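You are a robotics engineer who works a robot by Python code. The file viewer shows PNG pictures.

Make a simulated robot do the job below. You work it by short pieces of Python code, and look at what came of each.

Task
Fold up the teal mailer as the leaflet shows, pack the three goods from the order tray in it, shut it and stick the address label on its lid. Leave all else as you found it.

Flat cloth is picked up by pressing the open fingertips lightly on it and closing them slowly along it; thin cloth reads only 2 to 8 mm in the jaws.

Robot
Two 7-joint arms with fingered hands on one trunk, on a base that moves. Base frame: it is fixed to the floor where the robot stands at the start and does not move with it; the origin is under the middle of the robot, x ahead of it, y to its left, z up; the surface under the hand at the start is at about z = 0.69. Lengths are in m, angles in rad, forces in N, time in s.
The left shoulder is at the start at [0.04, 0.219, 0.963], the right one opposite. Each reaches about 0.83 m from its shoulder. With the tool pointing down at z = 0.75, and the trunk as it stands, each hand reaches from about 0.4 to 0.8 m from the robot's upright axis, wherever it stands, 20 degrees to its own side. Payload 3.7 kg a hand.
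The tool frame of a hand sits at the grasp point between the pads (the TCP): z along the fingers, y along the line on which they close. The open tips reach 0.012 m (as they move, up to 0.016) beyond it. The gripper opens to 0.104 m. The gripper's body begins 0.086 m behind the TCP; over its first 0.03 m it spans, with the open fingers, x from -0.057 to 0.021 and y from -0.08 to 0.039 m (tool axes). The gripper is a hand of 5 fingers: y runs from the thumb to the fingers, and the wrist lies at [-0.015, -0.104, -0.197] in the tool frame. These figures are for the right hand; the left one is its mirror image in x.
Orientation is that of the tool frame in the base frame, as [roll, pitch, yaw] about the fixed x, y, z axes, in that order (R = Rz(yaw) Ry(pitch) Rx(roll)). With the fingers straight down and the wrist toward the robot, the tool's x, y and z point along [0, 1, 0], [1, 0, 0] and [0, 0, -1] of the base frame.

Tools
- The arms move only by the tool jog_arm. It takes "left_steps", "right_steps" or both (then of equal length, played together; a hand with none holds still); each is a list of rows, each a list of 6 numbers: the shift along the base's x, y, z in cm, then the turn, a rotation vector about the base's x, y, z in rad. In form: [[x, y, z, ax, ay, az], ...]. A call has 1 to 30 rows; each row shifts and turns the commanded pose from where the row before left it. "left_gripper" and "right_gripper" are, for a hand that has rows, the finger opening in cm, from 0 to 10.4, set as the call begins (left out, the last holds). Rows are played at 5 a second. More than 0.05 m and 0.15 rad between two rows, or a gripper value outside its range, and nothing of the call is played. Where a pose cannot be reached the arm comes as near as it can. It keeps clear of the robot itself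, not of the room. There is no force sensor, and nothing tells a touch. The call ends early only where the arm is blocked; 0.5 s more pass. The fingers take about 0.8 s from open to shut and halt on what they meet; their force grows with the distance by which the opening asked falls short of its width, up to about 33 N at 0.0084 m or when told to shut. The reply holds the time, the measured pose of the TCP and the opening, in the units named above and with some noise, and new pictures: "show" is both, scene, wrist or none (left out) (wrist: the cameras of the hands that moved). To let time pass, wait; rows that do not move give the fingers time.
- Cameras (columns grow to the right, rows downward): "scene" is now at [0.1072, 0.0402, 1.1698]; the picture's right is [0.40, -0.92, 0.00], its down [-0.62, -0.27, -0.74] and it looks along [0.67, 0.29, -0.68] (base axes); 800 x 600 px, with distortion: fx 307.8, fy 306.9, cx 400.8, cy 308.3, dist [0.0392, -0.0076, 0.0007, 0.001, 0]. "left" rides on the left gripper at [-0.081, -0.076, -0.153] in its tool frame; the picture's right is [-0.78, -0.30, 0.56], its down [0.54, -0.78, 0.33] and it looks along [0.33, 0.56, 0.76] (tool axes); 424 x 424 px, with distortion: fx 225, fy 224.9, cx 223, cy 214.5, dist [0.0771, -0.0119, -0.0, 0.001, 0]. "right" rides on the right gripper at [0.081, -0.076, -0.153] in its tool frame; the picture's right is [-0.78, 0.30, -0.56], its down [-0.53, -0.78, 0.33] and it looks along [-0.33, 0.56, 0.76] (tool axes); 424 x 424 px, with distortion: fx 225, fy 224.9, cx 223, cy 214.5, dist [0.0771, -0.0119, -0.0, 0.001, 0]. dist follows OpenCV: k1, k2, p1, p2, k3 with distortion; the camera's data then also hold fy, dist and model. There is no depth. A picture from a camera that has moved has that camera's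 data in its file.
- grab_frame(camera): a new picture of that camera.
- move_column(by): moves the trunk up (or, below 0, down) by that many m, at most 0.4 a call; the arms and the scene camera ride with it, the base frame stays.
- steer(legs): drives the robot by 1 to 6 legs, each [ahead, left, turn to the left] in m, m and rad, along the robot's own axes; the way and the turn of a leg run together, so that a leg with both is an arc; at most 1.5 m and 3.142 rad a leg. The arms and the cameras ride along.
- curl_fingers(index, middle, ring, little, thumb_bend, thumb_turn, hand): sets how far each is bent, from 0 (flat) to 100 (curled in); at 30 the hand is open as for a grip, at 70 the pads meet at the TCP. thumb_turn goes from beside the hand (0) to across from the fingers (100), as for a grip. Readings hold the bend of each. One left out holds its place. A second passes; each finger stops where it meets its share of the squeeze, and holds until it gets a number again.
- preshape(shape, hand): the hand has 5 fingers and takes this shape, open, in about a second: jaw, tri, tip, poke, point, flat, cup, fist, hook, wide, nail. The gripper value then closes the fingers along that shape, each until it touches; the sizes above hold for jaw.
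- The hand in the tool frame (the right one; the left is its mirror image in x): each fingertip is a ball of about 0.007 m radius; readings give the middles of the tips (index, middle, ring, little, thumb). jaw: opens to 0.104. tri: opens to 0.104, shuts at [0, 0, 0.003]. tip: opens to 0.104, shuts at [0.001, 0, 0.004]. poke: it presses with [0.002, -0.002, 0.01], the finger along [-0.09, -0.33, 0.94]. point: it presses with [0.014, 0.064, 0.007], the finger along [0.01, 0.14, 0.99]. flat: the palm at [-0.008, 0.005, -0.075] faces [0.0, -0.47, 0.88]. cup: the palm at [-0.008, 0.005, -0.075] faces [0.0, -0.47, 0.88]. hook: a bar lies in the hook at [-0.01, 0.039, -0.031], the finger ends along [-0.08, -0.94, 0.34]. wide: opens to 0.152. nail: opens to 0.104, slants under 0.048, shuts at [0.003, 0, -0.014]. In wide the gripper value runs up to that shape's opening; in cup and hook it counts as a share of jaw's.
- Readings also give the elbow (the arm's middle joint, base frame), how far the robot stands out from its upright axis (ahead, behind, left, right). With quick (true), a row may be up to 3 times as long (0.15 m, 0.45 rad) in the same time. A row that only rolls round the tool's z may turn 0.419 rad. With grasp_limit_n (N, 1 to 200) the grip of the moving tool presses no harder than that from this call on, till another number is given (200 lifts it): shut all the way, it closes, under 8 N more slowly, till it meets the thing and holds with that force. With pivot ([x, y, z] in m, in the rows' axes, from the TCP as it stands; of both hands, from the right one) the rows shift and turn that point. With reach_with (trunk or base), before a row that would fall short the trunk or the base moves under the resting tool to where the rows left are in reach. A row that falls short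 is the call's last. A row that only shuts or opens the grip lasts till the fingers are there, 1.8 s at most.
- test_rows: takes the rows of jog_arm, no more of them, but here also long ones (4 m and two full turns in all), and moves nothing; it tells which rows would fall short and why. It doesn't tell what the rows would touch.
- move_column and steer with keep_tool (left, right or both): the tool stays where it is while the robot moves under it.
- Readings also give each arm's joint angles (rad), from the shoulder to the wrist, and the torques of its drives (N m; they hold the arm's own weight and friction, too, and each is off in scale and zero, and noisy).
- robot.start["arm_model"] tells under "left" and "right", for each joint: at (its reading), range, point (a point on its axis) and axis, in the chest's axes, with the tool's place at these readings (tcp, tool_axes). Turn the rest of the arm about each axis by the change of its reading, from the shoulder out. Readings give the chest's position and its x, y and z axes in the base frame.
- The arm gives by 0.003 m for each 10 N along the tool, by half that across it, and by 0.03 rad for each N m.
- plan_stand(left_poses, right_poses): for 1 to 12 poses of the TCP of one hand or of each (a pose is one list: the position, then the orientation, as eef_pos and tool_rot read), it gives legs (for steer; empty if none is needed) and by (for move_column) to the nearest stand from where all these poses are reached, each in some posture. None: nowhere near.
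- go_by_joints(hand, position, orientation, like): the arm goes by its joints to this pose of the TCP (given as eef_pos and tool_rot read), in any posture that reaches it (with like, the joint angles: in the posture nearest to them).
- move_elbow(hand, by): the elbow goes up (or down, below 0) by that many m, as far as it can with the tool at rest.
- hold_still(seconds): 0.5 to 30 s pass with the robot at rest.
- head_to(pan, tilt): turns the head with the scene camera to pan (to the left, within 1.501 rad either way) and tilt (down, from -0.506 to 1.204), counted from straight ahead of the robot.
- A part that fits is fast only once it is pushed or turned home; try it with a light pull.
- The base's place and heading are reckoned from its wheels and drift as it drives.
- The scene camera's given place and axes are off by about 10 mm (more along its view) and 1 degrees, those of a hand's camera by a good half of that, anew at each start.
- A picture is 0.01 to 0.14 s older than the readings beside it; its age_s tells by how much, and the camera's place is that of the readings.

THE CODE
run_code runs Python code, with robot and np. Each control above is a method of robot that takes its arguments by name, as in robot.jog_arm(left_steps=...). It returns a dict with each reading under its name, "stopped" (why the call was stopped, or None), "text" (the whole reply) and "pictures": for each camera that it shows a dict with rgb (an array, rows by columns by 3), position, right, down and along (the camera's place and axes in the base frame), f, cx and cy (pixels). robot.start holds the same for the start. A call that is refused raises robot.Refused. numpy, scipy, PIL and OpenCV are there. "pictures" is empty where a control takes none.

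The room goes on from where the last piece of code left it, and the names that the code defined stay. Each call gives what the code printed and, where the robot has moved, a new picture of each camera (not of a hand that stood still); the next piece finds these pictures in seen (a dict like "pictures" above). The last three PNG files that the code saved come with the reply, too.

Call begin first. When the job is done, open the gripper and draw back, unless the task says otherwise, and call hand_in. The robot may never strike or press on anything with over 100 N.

Request:
begin()

```text
The code runs in /workdir/runs/start0.
t: 0.0
left_eef_pos: [0.3218, 0.4813, 0.9544]
left_tool_rot: [-3.141, 0.001, 1.57]
left_opening: 0.1038
left_shape: jaw
left_bend: [30.0, 30.0, 30.0, 30.0, 30.0, 97.0]
left_fingertips: [[-0.0057, 0.0574, 0.0026], [0.0117, 0.0589, 0.0038], [0.0285, 0.0604, -0.0002], [0.0425, 0.0568, -0.0186], [0.0, -0.0581, 0.0017]]
left_joint angles: [0.007, 1.361, 0.934, 1.944, 1.513, -1.895, 0.213]
left_joint torques: [4.5, 12.62, 3.95, -0.49, -0.13, 0.64, 0.07]
left_elbow: [0.0532, 0.535, 0.9064]
right_eef_pos: [0.4914, 0.0193, 0.8995]
right_tool_rot: [-3.141, 0.001, 1.57]
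right_opening: 0.1035
right_shape: jaw
right_bend: [30.0, 30.0, 30.0, 30.0, 30.0, 97.0]
right_fingertips: [[0.0054, 0.0577, 0.0033], [-0.0112, 0.0591, 0.0038], [-0.028, 0.0586, 0.0002], [-0.0426, 0.0576, -0.0193], [-0.0008, -0.0589, 0.0021]]
right_joint angles: [1.693, 0.234, -1.278, 1.703, -2.063, 1.773, -1.799]
right_joint torques: [14.8, 0.48, 6.07, -0.47, -0.79, -0.27, -0.07]
right_elbow: [0.3484, -0.2761, 1.0065]
trunk travel left (down, up): [-0.2, 0.271]
robot x, y, heading: [-0.0028, 0.0018, -0.004]
stands out: [0.567, 0.436, 0.595, 0.334]
chest position: [0.0006, 0.0013, 0.9629]
chest axes: [[1.0, 0.0, -0.0006], [0.0, 1.0, -0.0021], [0.0006, 0.0021, 1.0]]
head pan, tilt: [0.41, 0.744]
at 0 s; pictures: scene, right, left
```

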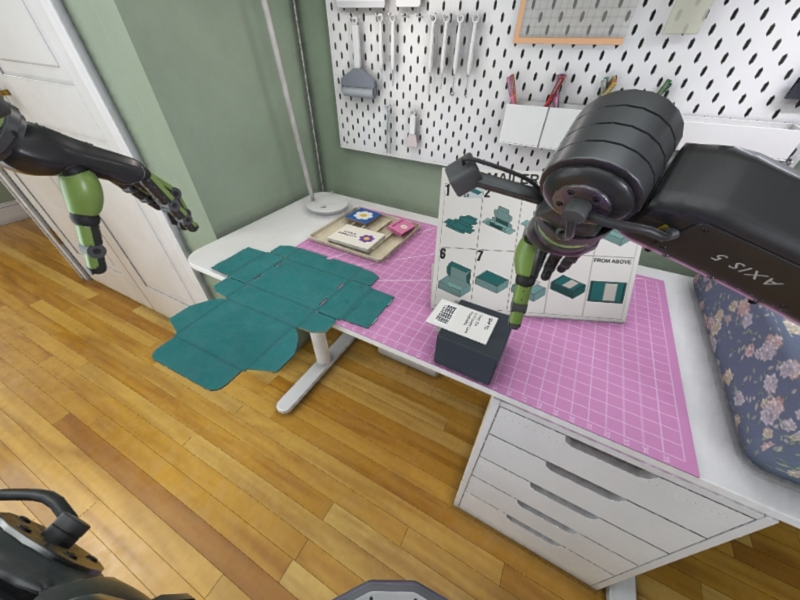

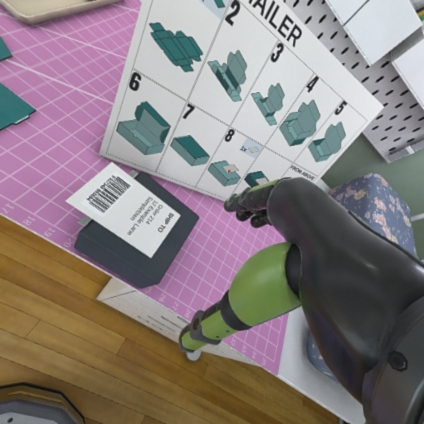

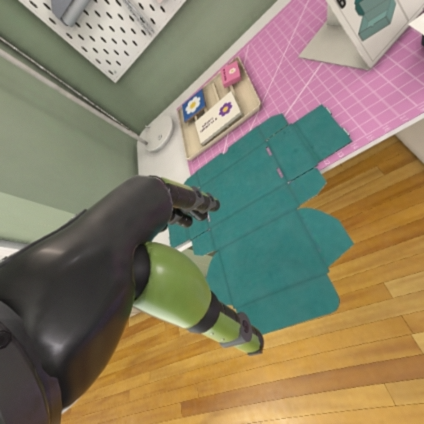

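```python
import numpy as np, cv2, os
from PIL import Image
print(robot.start.keys())
for k,v in robot.start.items():
    if k not in ('pictures','text'): print(k, v)
for k,p in robot.start['pictures'].items():
    print(k, {a:(b if a!='rgb' else b.shape) for a,b in p.items()})
print(os.getcwd(), os.listdir('.'))
```

```text
dict_keys(['stopped', 'text', 't', 'left_eef_pos', 'left_tool_rot', 'left_opening', 'left_shape', 'left_bend', 'left_fingertips', 'left_joint angles', 'left_joint torques', 'left_elbow', 'right_eef_pos', 'right_tool_rot', 'right_opening', 'right_shape', 'right_bend', 'right_fingertips', 'right_joint angles', 'right_joint torques', 'right_elbow', 'trunk travel left (down, up)', 'robot x, y, heading', 'stands out', 'chest position', 'chest axes', 'head pan, tilt', 'pictures', 'arm_model'])
stopped None
t 0.0
left_eef_pos [0.3218, 0.4813, 0.9544]
left_tool_rot [-3.141, 0.001, 1.57]
left_opening 0.1038
left_shape jaw
left_bend [30.0, 30.0, 30.0, 30.0, 30.0, 97.0]
left_fingertips [[-0.0057, 0.0574, 0.0026], [0.0117, 0.0589, 0.0038], [0.0285, 0.0604, -0.0002], [0.0425, 0.0568, -0.0186], [0.0, -0.0581, 0.0017]]
left_joint angles [0.007, 1.361, 0.934, 1.944, 1.513, -1.895, 0.213]
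left_joint torques [4.5, 12.62, 3.95, -0.49, -0.13, 0.64, 0.07]
left_elbow [0.0532, 0.535, 0.9064]
right_eef_pos [0.4914, 0.0193, 0.8995]
right_tool_rot [-3.141, 0.001, 1.57]
right_opening 0.1035
right_shape jaw
right_bend [30.0, 30.0, 30.0, 30.0, 30.0, 97.0]
right_fingertips [[0.0054, 0.0577, 0.0033], [-0.0112, 0.0591, 0.0038], [-0.028, 0.0586, 0.0002], [-0.0426, 0.0576, -0.0193], [-0.0008, -0.0589, 0.0021]]
right_joint angles [1.693, 0.234, -1.278, 1.703, -2.063, 1.773, -1.799]
right_joint torques [14.8, 0.48, 6.07, -0.47, -0.79, -0.27, -0.07]
right_elbow [0.3484, -0.2761, 1.0065]
trunk travel left (down, up) [-0.2, 0.271]
robot x, y, heading [-0.0028, 0.0018, -0.004]
stands out [0.567, 0.436, 0.595, 0.334]
chest position [0.0006, 0.0013, 0.9629]
chest axes [[1.0, 0.0, -0.0006], [0.0, 1.0, -0.0021], [0.0006, 0.0021, 1.0]]
head pan, tilt [0.41, 0.744]
arm_model {'left': {'at': [0.0075, 1.36153, 0.93445, 1.94465, 1.51355, -1.89595, 0.21328], 'range': [[-1.15192, 2.96706], [-0.40143, 2.56563], [-2.56563, 2.56563], [0.03491, 2.51327], [-2.86234, 2.86234], [-2.00713, 2.00713], [-3.00197, 3.00197]], 'point': [[0.0394, 0.1485, 0.0009], [0.0394, 0.2171, 0.0011], [0.0396, 0.3102, -0.0185], [0.0517, 0.5308, -0.0483], [0.1073, 0.5312, 0.0298], [0.2161, 0.4906, 0.1915], [0.2492, 0.4908, 0.1476]], 'axis': [[0.0, -1.0, -0.0021], [1.0, 0.0, 0.0081], [-0.0017, -0.9786, 0.2056], [0.8089, -0.1222, -0.5751], [-0.5467, 0.2035, -0.8122], [-0.1696, -0.9768, -0.1306], [-0.6024, -0.0021, 0.7982]], 'slides': [False, False, False, False, False, False, False], 'tcp': [0.3207, 0.4762, -0.0057], 'tool_axes': [[0.0006, 1.0, 0.0031], [1.0, -0.0006, 0.0007], [0.0007, 0.0031, -1.0]]}, 'right': {'at': [1.69314, 0.23457, -1.27758, 1.70379, -2.0635, 1.77378, -1.79943], 'range': [[-1.15192, 2.96706], [-0.40143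, 2.56563], [-2.56563, 2.56563], [0.03491, 2.51327], [-2.86234, 2.86234], [-2.00713, 2.00713], [-3.00197, 3.00197]], 'point': [[0.0394, -0.1527, 0.0003], [0.0394, -0.2212, 0.0001], [0.1313, -0.2434, 0.0114], [0.3493, -0.2764, 0.0441], [0.3742, -0.1893, 0.0752], [0.3853, 0.0005, 0.1345], [0.4184, 0.0006, 0.0905]], 'axis': [[0.0, -1.0, -0.0021], [0.1226, 0.0021, -0.9925], [0.9653, -0.2327, 0.1187], [-0.184, -0.2832, 0.9412], [0.0557, 0.9531, 0.2976], [-0.7775, 0.2284, -0.5859], [0.6023, 0.0025, -0.7983]], 'slides': [False, False, False, False, False, False, False], 'tcp': [0.4898, 0.0161, -0.0627], 'tool_axes': [[-0.0001, 1.0, 0.0031], [1.0, 0.0001, 0.0006], [0.0006, 0.0031, -1.0]]}}
scene {'position': array([0.1072, 0.0402, 1.1698]), 'right': array([ 0.3994, -0.9168,  0.0017]), 'down': array([-0.6208, -0.2718, -0.7353]), 'along': array([ 0.6746,  0.2926, -0.6777]), 'f': 307.8, 'cx': 400.8, 'cy': 308.3, 'fy': 306.9, 'dist': array([ 0.0392, -0.0076,  0.0007,  0.001 ,  0.    ]), 'model': 'radial', 'age_s': 0.026, 'rgb': (600, 800, 3)}
right {'position': array([0.4143, 0.1014, 1.0523]), 'right': array([ 0.2968, -0.7757,  0.5569]), 'down': array([-0.7764, -0.5355, -0.3322]), 'along': array([ 0.5559, -0.3339, -0.7612]), 'f': 225.0, 'cx': 223.0, 'cy': 214.5, 'fy': 224.9, 'dist': array([ 0.0771, -0.0119, -0.    ,  0.001 ,  0.    ]), 'model': 'radial', 'age_s': 0.038, 'rgb': (424, 424, 3)}
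left {'position': array([0.2464, 0.3988, 1.1059]), 'right': array([-0.2955, -0.7764, -0.5566]), 'down': array([-0.777 ,  0.5343, -0.3329]), 'along': array([ 0.5559,  0.3341, -0.7611]), 'f': 225.0, 'cx': 223.0, 'cy': 214.5, 'fy': 224.9, 'dist': array([ 0.0771, -0.0119, -0.    ,  0.001 ,  0.    ]), 'model': 'radial', 'age_s': 0.039, 'rgb': (424, 424, 3)}
/workdir/runs/start0 ['now.json', '.link', '.new', '.mark', '.shown', 'printed.txt', 'pics']
at 0 s; pictures: none, as the robot has not moved
```

```python
from scipy.spatial.transform import Rotation as Rot
np.set_printoptions(precision=4, suppress=True)
def K(p): return np.array([[p['f'],0,p['cx']],[0,p.get('fy',p['f']),p['cy']],[0,0,1.]])
def Rcw(p): 
    M=np.array([p['right'],p['down'],p['along']]); 
    u,s,vt=np.linalg.svd(M); return u@vt
def ray(p,uv):
    n=cv2.undistortPoints(np.array(uv,float).reshape(-1,1,2),K(p),np.array(p['dist'])).reshape(-1,2)
    d=np.c_[n,np.ones(len(n))]@Rcw(p)
    return d/np.linalg.norm(d,axis=1)[:,None]
def onz(p,uv,z):
    d=ray(p,uv); o=np.array(p['position'])
    t=(z-o[2])/d[:,2]
    return o+d*t[:,None]
def proj(p,X):
    X=np.array(X,float).reshape(-1,3)
    c=(X-np.array(p['position']))@Rcw(p).T
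    uv,_=cv2.projectPoints(c,np.zeros(3),np.zeros(3),K(p),np.array(p['dist']))
    return uv.reshape(-1,2)
def tri(*obs):
    A=np.zeros((3,3));b=np.zeros(3);L=[]
    for p,uv in obs:
        d=ray(p,[uv])[0];o=np.array(p['position']);M=np.eye(3)-np.outer(d,d);A+=M;b+=M@o;L.append((M,o))
    X=np.linalg.solve(A,b)
    return X,[float(np.linalg.norm(M@(X-o))) for M,o in L]
def crop(p,box,name,s=4,grid=20,pts=None):
    x0,y0,x1,y1=box
    im=p['rgb'][y0:y1,x0:x1]
    im=cv2.resize(im,None,fx=s,fy=s,interpolation=cv2.INTER_CUBIC).copy()
    if grid:
        for x in range((x0//grid+1)*grid,x1,grid):
            X=int((x-x0+.5)*s); cv2.line(im,(X,0),(X,8),(255,0,0),1); cv2.putText(im,str(x),(X-12,20),0,0.4,(255,0,0),1)
        for y in range((y0//grid+1)*grid,y1,grid):
            Y=int((y-y0+.5)*s); cv2.line(im,(0,Y),(8,Y),(255,0,0),1); cv2.putText(im,str(y),(10,Y+4),0,0.4,(255,0,0),1)
    if pts is not None:
        for u,v in pts:
            cv2.circle(im,(int((u-x0+.5)*s),int((v-y0+.5)*s)),3,(255,255,0),1)
    Image.fromarray(im).save(name); return im
S=robot.start['pictures']
crop(S['right'],(90,0,390,230),'a.png',4,0)
crop(S['scene'],(140,190,430,400),'b.png',4)
crop(S['left'],(150,40,370,350),'c.png',4)
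```

```text
at 0 s; pictures: a.png, b.png, c.png
```

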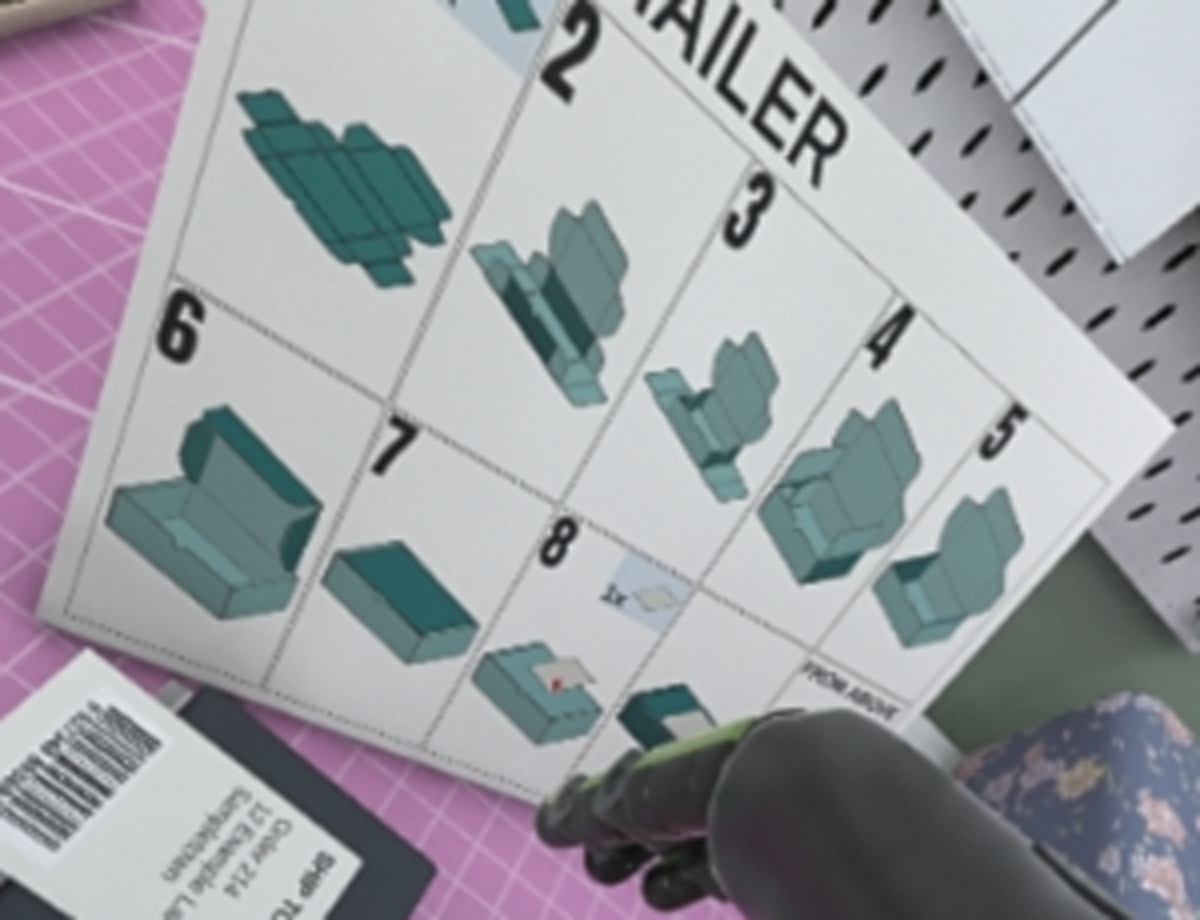

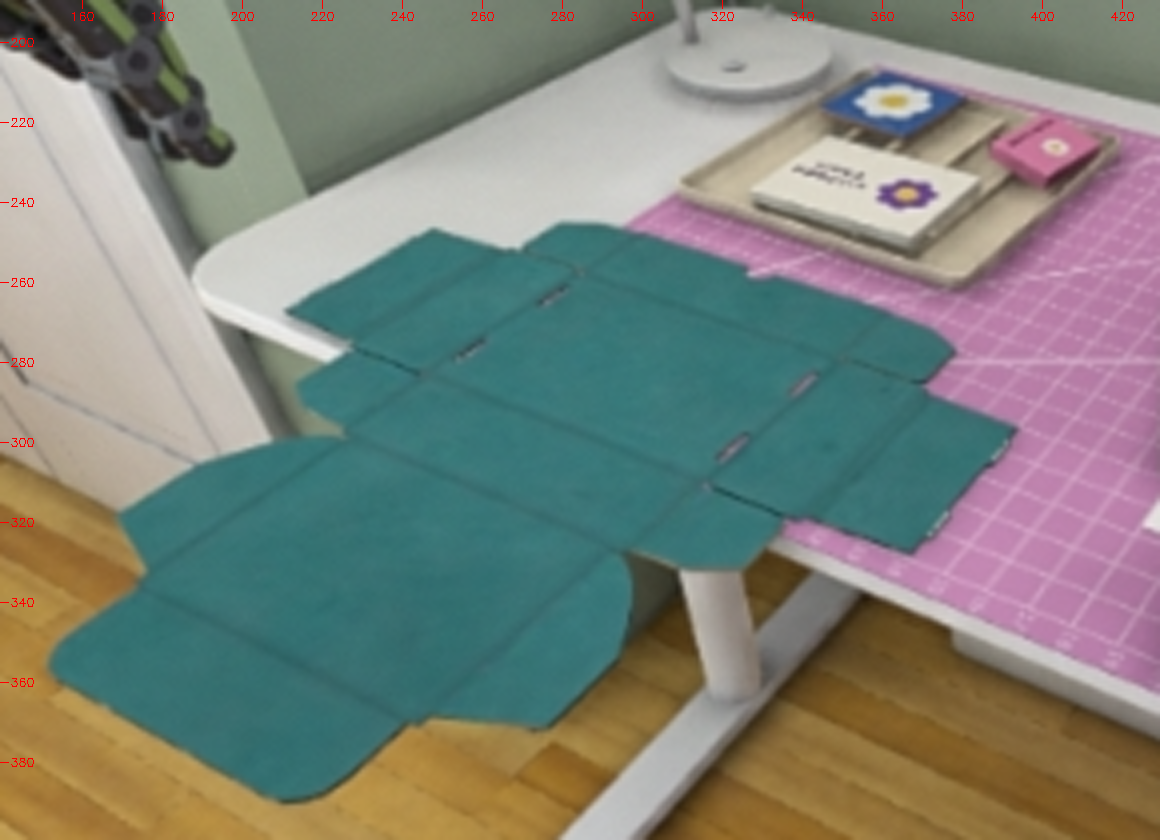

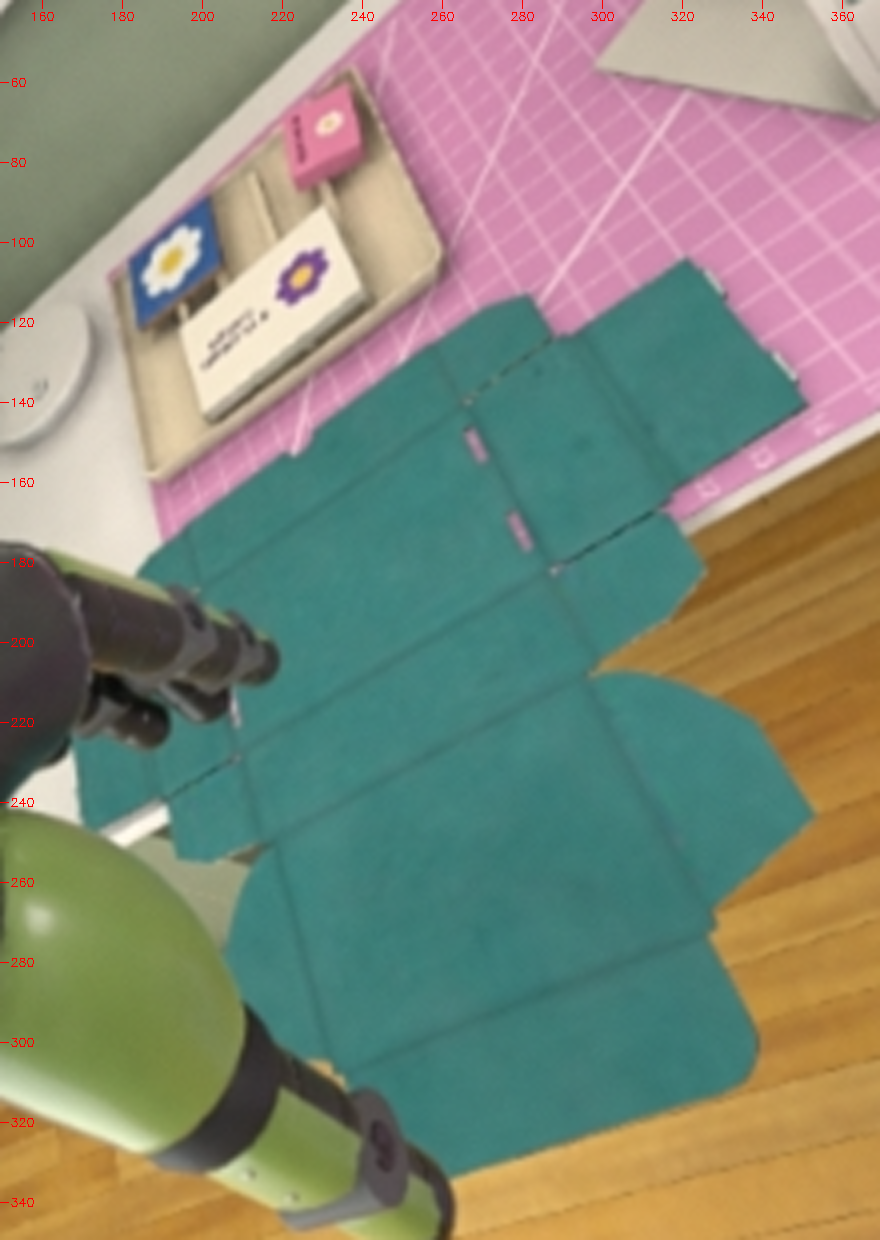

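```python
def ortho(p,z,xr,yr,name=None,res=0.0005,step=0.05,pts=None):
    xs=np.arange(xr[1],xr[0],-res); ys=np.arange(yr[1],yr[0],-res)
    X,Y=np.meshgrid(xs,ys,indexing='ij')
    P=np.stack([X,Y,np.full_like(X,z)],-1).reshape(-1,3)
    c=(P-np.array(p['position']))@Rcw(p).T
    ok=c[:,2]>0.01
    x=c[:,0]/np.maximum(c[:,2],0.01);y=c[:,1]/np.maximum(c[:,2],0.01);r2=x*x+y*y
    k1,k2,p1,p2,k3=p['dist']
    f=1+k1*r2+k2*r2*r2
    u=(x*f+2*p1*x*y+p2*(r2+2*x*x))*p['f']+p['cx']; v=(y*f+p1*(r2+2*y*y)+2*p2*x*y)*p['fy']+p['cy']
    u[~ok|(r2>3.5)]=-10
    im=cv2.remap(p['rgb'],u.reshape(X.shape).astype(np.float32),v.reshape(X.shape).astype(np.float32),cv2.INTER_CUBIC).copy()
    if step:
        for gx in np.arange(np.ceil(xr[0]/step)*step,xr[1],step):
            r=int((xr[1]-gx)/res); cv2.line(im,(0,r),(12,r),(255,0,0),1); cv2.putText(im,'%.2f'%gx,(14,r+4),0,0.4,(255,0,0),1)
            for gy in np.arange(np.ceil(yr[0]/step)*step,yr[1],step):
                cc=int((yr[1]-gy)/res); cv2.drawMarker(im,(cc,r),(255,0,0),cv2.MARKER_CROSS,5,1)
        for gy in np.arange(np.ceil(yr[0]/step)*step,yr[1],step):
            cc=int((yr[1]-gy)/res); cv2.line(im,(cc,0),(cc,12),(255,0,0),1); cv2.putText(im,'%.2f'%gy,(cc-14,24),0,0.4,(255,0,0),1)
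    if pts is not None:
        for q in pts: cv2.circle(im,(int((yr[1]-q[1])/res),int((xr[1]-q[0])/res)),3,(255,255,0),1)
    if name: Image.fromarray(im).save(name)
    return im
for a,b in [((316,311),(288,182)),((245,283.5),(208.5,229)),((350,279.5),(266,140)),((393.5,296.5),(321.5,104)),((367.5,327),(351,141)),((275,371.5),(353,243))]:
    print(tri((S['scene'],a),(S['left'],b)))
ortho(S['scene'],0.69,(0.15,0.9),(-0.1,0.8),'a.png',res=0.0007)
ortho(S['left'],0.69,(0.15,0.9),(-0.1,0.8),'b.png',res=0.0007);
```

```text
(array([0.5061, 0.4167, 0.698 ]), [0.010581590485035845, 0.01058159048503592])
(array([0.5097, 0.6187, 0.7114]), [0.011674257664711198, 0.011674257664711273])
(array([0.636 , 0.4063, 0.7007]), [0.010171012174933722, 0.010171012174933868])
(array([0.6239, 0.2796, 0.6963]), [0.009929211138843652, 0.009929211138843711])
(array([0.5097, 0.2887, 0.6936]), [0.00889059384141972, 0.008890593841419596])
(array([0.3416, 0.3884, 0.6952]), [0.012822943658508128, 0.012822943658508208])
at 0 s; pictures: a.png, b.png
```

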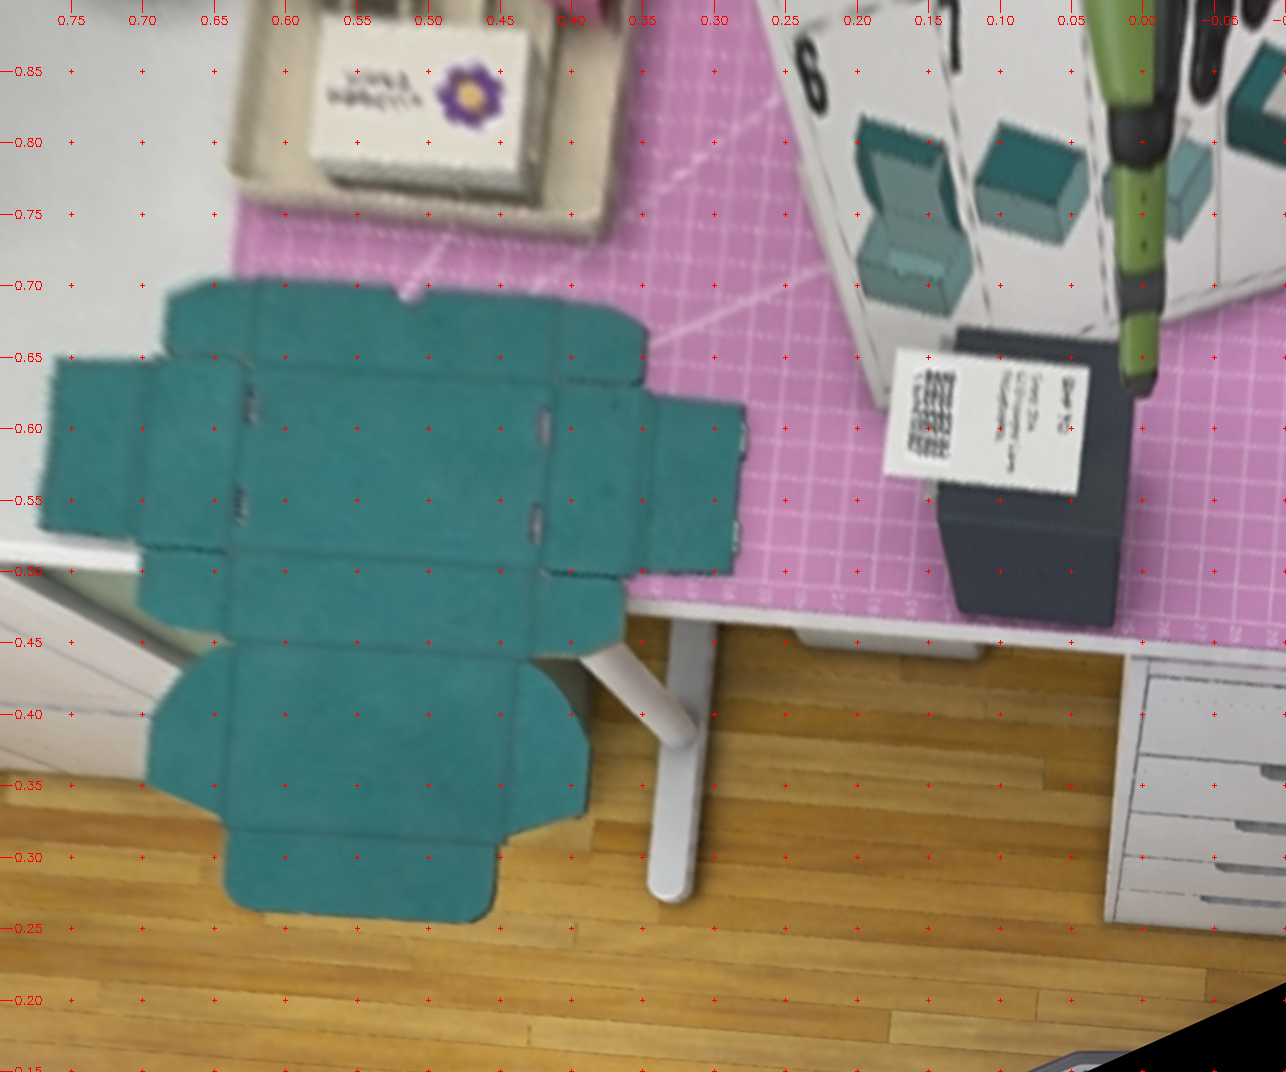

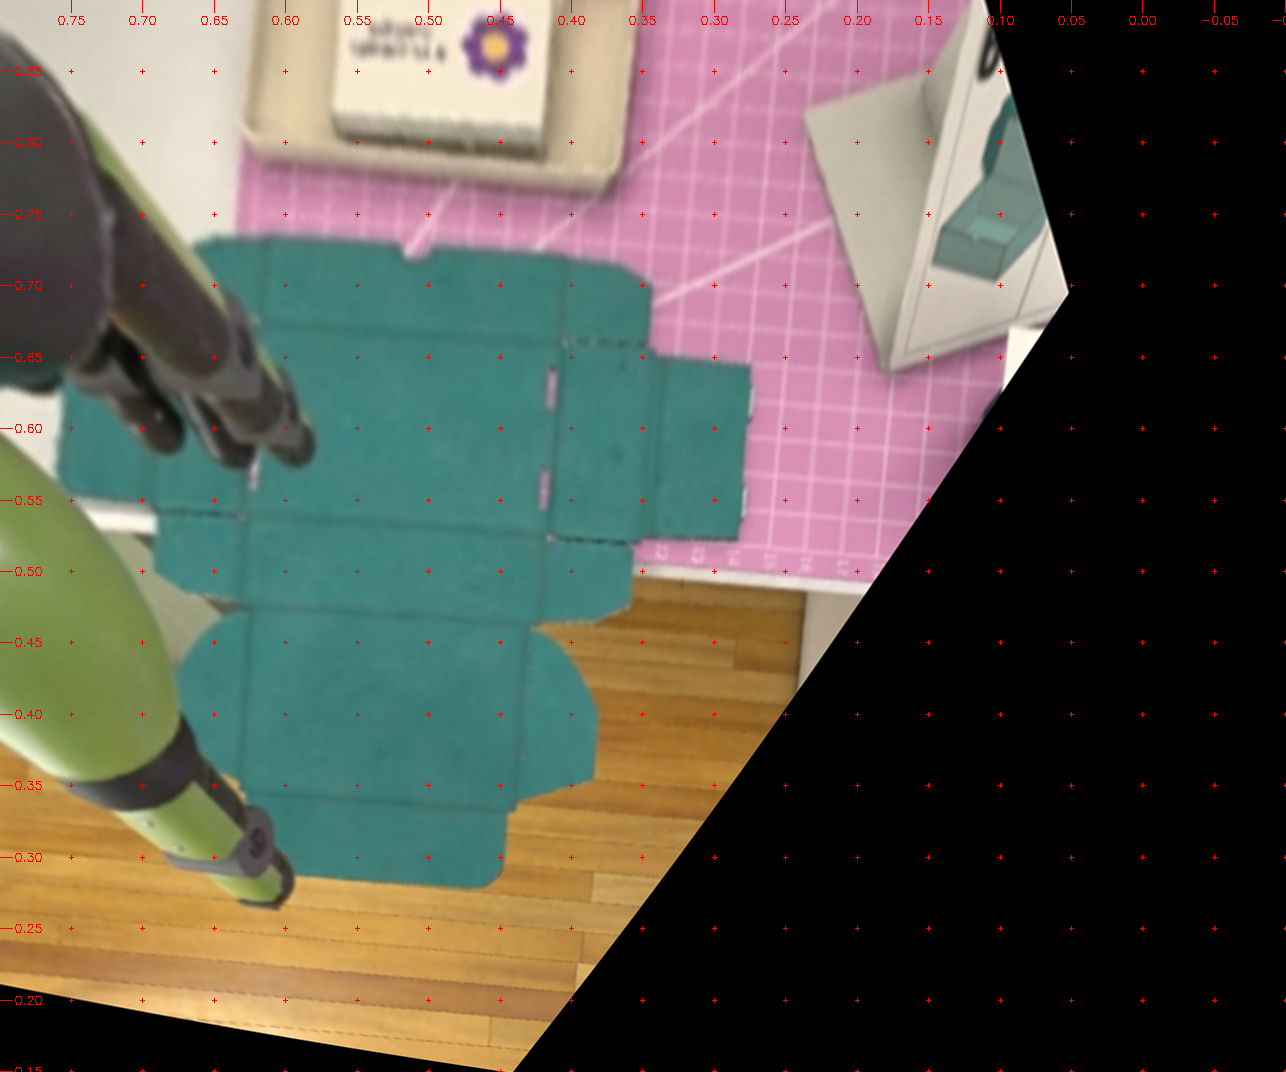

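```python
import pickle, time
st=dict(robot.start)
LOG=[]   # all pictures with readings
def upd(r):
    global st
    for k,v in r.items():
        if k!='pictures': st[k]=v
    for c,p in (r.get('pictures') or {}).items():
        LOG.append((c,p,{k:v for k,v in st.items() if k not in('pictures','text','arm_model')}))
    if r.get('stopped'): print('STOPPED:',r['stopped'])
    return r
def RR(rpy): return Rot.from_euler('xyz',rpy).as_matrix()
def rpy(R): return Rot.from_matrix(R).as_euler('xyz')
def rv(v): return Rot.from_rotvec(v).as_matrix()
def meas(h): return np.array(st[h+'_eef_pos']),RR(st[h+'_tool_rot'])
CMD={h:meas(h) for h in('left','right')}
def sync(h=None):
    for k in ([h] if h else ['left','right']): CMD[k]=meas(k)
def rows_to(p0,R0,p1,R1,n):
    dp=(np.array(p1)-p0)/n*100; w=Rot.from_matrix(R1@R0.T).as_rotvec()/n
    return [list(map(float,np.r_[dp,w]))]*n
def nsteps(p0,R0,p1,R1,v,w):
    return max(1,int(np.ceil(np.linalg.norm(np.array(p1)-p0)/v-1e-9)),int(np.ceil(Rot.from_matrix(R1@R0.T).magnitude()/w-1e-9)))
def show(h):
    p,R=meas(h); pc,Rc=CMD[h]
    print(h,'t',st['t'],'pos',p,'err mm',np.round((p-pc)*1000,1),'rot err',np.round(Rot.from_matrix(R@Rc.T).as_rotvec(),3),'open',st[h+'_opening'],'q',st[h+'_joint angles'])
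def move(h,p=None,R=None,v=0.03,w=0.12,grip=None,pr=True,**kw):
    p0,R0=CMD[h]
    p=p0 if p is None else np.array(p,float); R=R0 if R is None else R
    n=nsteps(p0,R0,p,R,v,w); rows=rows_to(p0,R0,p,R,n)
    r=None
    for i in range(0,n,30):
        a={h+'_steps':rows[i:i+30]}
        if grip is not None: a[h+'_gripper']=grip
        r=upd(robot.jog_arm(**a,**kw))
        if r['stopped']:
            print(r['text'][:600]); sync(h); show(h); return r
    CMD[h]=(p,R)
    if pr: show(h)
    return r
def grab(c):
    r=upd(robot.grab_frame(camera=c)); return r['pictures'][c]
R0=RR([np.pi,0,np.pi/2])
r=move('right',[0.46,-0.03,0.92],rv([0,0,0.45])@rv([0,-0.45,0])@R0)
print(r['text'])
p=grab('right'); print(p['position'],p['along'])
crop(p,(0,0,424,424),'a.png',3,0);
```

```text
right t 2.4 pos [ 0.4591 -0.0311  0.9185] err mm [-0.9 -1.1 -1.5] rot err [-0.    -0.002  0.001] open 0.1035 q [1.574, 0.689, -1.225, 2.272, -2.334, 1.346, -1.998]
t: 2.4
left_eef_pos: [0.3216, 0.4813, 0.9544]
left_tool_rot: [-3.141, 0.001, 1.57]
left_opening: 0.1038
left_shape: jaw
left_bend: [30.0, 30.0, 30.0, 30.0, 30.0, 97.0]
left_fingertips: [[-0.0057, 0.0574, 0.0026], [0.0117, 0.0589, 0.0038], [0.0285, 0.0604, -0.0002], [0.0425, 0.0568, -0.0186], [0.0, -0.0581, 0.0017]]
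left_joint angles: [0.007, 1.36, 0.934, 1.943, 1.513, -1.895, 0.211]
left_joint torques: [4.29, 12.17, 4.16, -0.44, -0.05, 0.61, 0.03]
left_elbow: [0.0532, 0.535, 0.9064]
right_eef_pos: [0.4591, -0.0311, 0.9185]
right_tool_rot: [2.69, 0.001, 2.022]
right_opening: 0.1035
right_shape: jaw
right_bend: [30.0, 30.0, 30.0, 30.0, 30.0, 97.0]
right_fingertips: [[0.0054, 0.0577, 0.0033], [-0.0112, 0.0591, 0.0038], [-0.028, 0.0586, 0.0002], [-0.0426, 0.0576, -0.0193], [-0.0008, -0.0589, 0.0021]]
right_joint angles: [1.574, 0.689, -1.225, 2.272, -2.334, 1.346, -1.998]
right_joint torques: [11.65, 0.08, 6.68, -0.54, -0.91, -0.54, 0.05]
right_elbow: [0.2978, -0.4054, 0.9675]
right joints allow a turn about the tool's z of: [5.411, -0.698]
trunk travel left (down, up): [-0.2, 0.271]
robot x, y, heading: [-0.0028, 0.0018, -0.004]
stands out: [0.531, 0.436, 0.595, 0.476]
chest position: [-0.0001, 0.0013, 0.9626]
chest axes: [[1.0, 0.0, -0.0003], [0.0, 1.0, -0.0015], [0.0003, 0.0015, 1.0]]
head pan, tilt: [0.41, 0.744]
[ 0.3025 -0.0159  1.0221] [ 0.895   0.0594 -0.442 ]
at 2 s; pictures: scene, right, a.png
```

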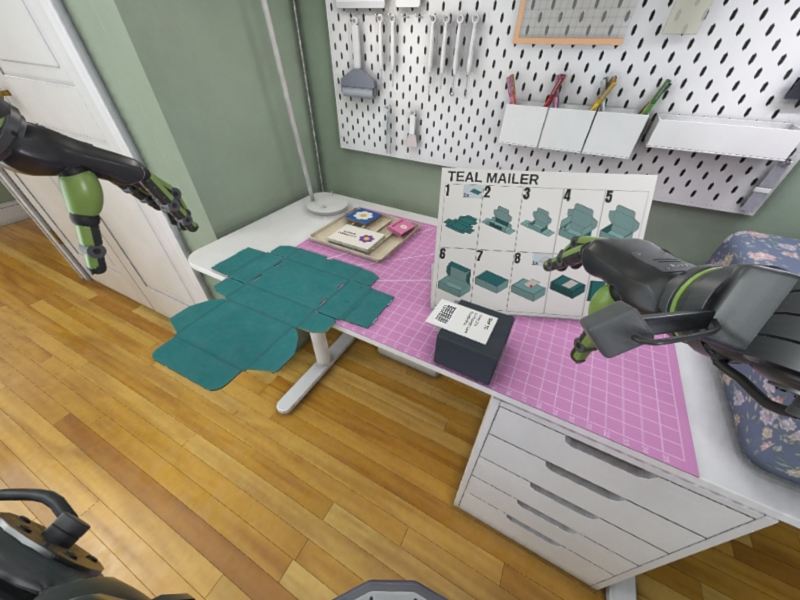

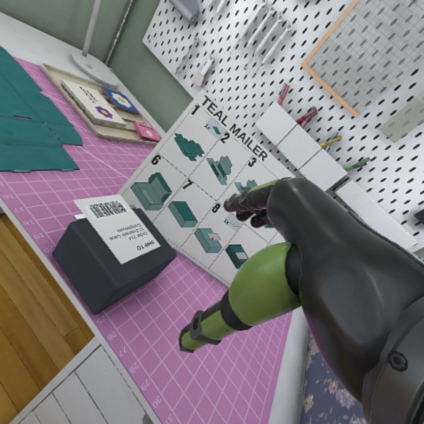

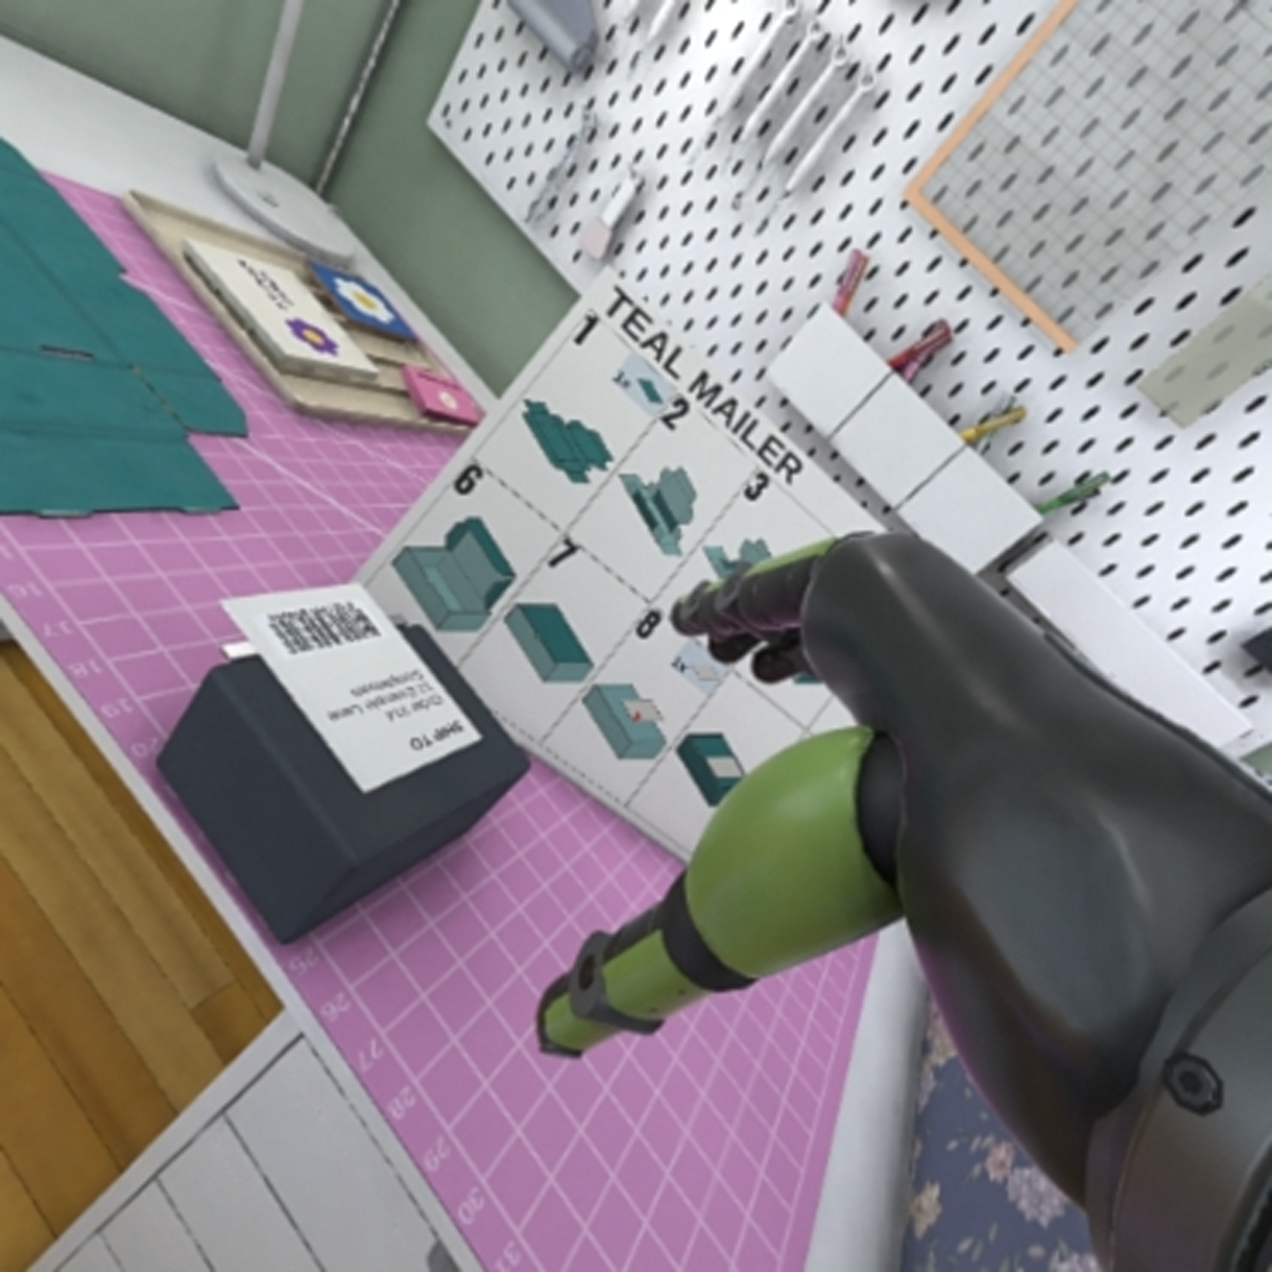

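```python
sc=seen['scene']; r1=seen['right']; r0=S['right']
print('TL',tri((sc,(442.5,167.5)),(r1,(203,89.5))))
print('TR',tri((sc,(657,175)),(r0,(383.5,106.5))))
print('BL',tri((sc,(431,307)),(r0,(99.5,154.5))))
print('BR',onz(S['scene'],[(626,322.5)],0.69))
print('label', tri((sc,(426,322)),(r0,(66,199)),(r1,(73.5,200))), tri((sc,(498,319)),(r0,(180,215)),(r1,(160,246))))
```

```text
TL (array([0.7793, 0.2309, 0.9467]), [0.005275762266372876, 0.005275762266372853])
TR (array([ 0.8953, -0.1672,  0.9472]), [0.0057561085394973585, 0.005756108539497162])
BL (array([0.6645, 0.1961, 0.6455]), [0.0022103519810217883, 0.0022103519810217714])
BR [[ 0.7381 -0.2147  0.69  ]]
label (array([0.5257, 0.1655, 0.7445]), [0.008367278190809598, 0.0017730593042650355, 0.008103317143405162]) (array([0.5856, 0.038 , 0.7495]), [0.00854503831363388, 0.002516914680507504, 0.007137921461001768])
at 2 s; pictures: none, as the robot has not moved
```

```python
pics=[]
Rv=rv([0,0,0.2])@rv([0,-0.1,0])@R0
for pos in ([0.58,-0.02,0.86],[0.60,-0.14,0.84],[0.62,-0.26,0.82]):
    move('right',pos,Rv); pics.append(grab('right'))
def rect_leaf(p,corners,name,W=1400,H=950):
    u=cv2.undistortPoints(np.array(corners,float).reshape(-1,1,2),K(p),np.array(p['dist'])).reshape(-1,2)
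    return u
for i,p in enumerate(pics): crop(p,(0,0,424,424),'abc'[i]+'.png',3,40)
```

```text
right t 4.0 pos [ 0.5788 -0.0199  0.8606] err mm [-1.2  0.1  0.6] rot err [-0.001  0.003  0.   ] open 0.1035 q [1.595, 0.384, -1.333, 1.588, -2.164, 1.401, -2.154]
right t 5.6 pos [ 0.599  -0.1393  0.8388] err mm [-1.   0.7 -1.2] rot err [-0.001  0.003  0.   ] open 0.1037 q [1.532, 0.672, -1.312, 1.634, -2.1, 1.258, -2.363]
right t 7.7 pos [ 0.6205 -0.2569  0.8187] err mm [ 0.5  3.1 -1.3] rot err [-0.002  0.    -0.001] open 0.1037 q [1.468, 0.873, -1.281, 1.52, -1.972, 1.103, -2.667]
at 8 s; pictures: scene, right, a.png, b.png, c.png
```

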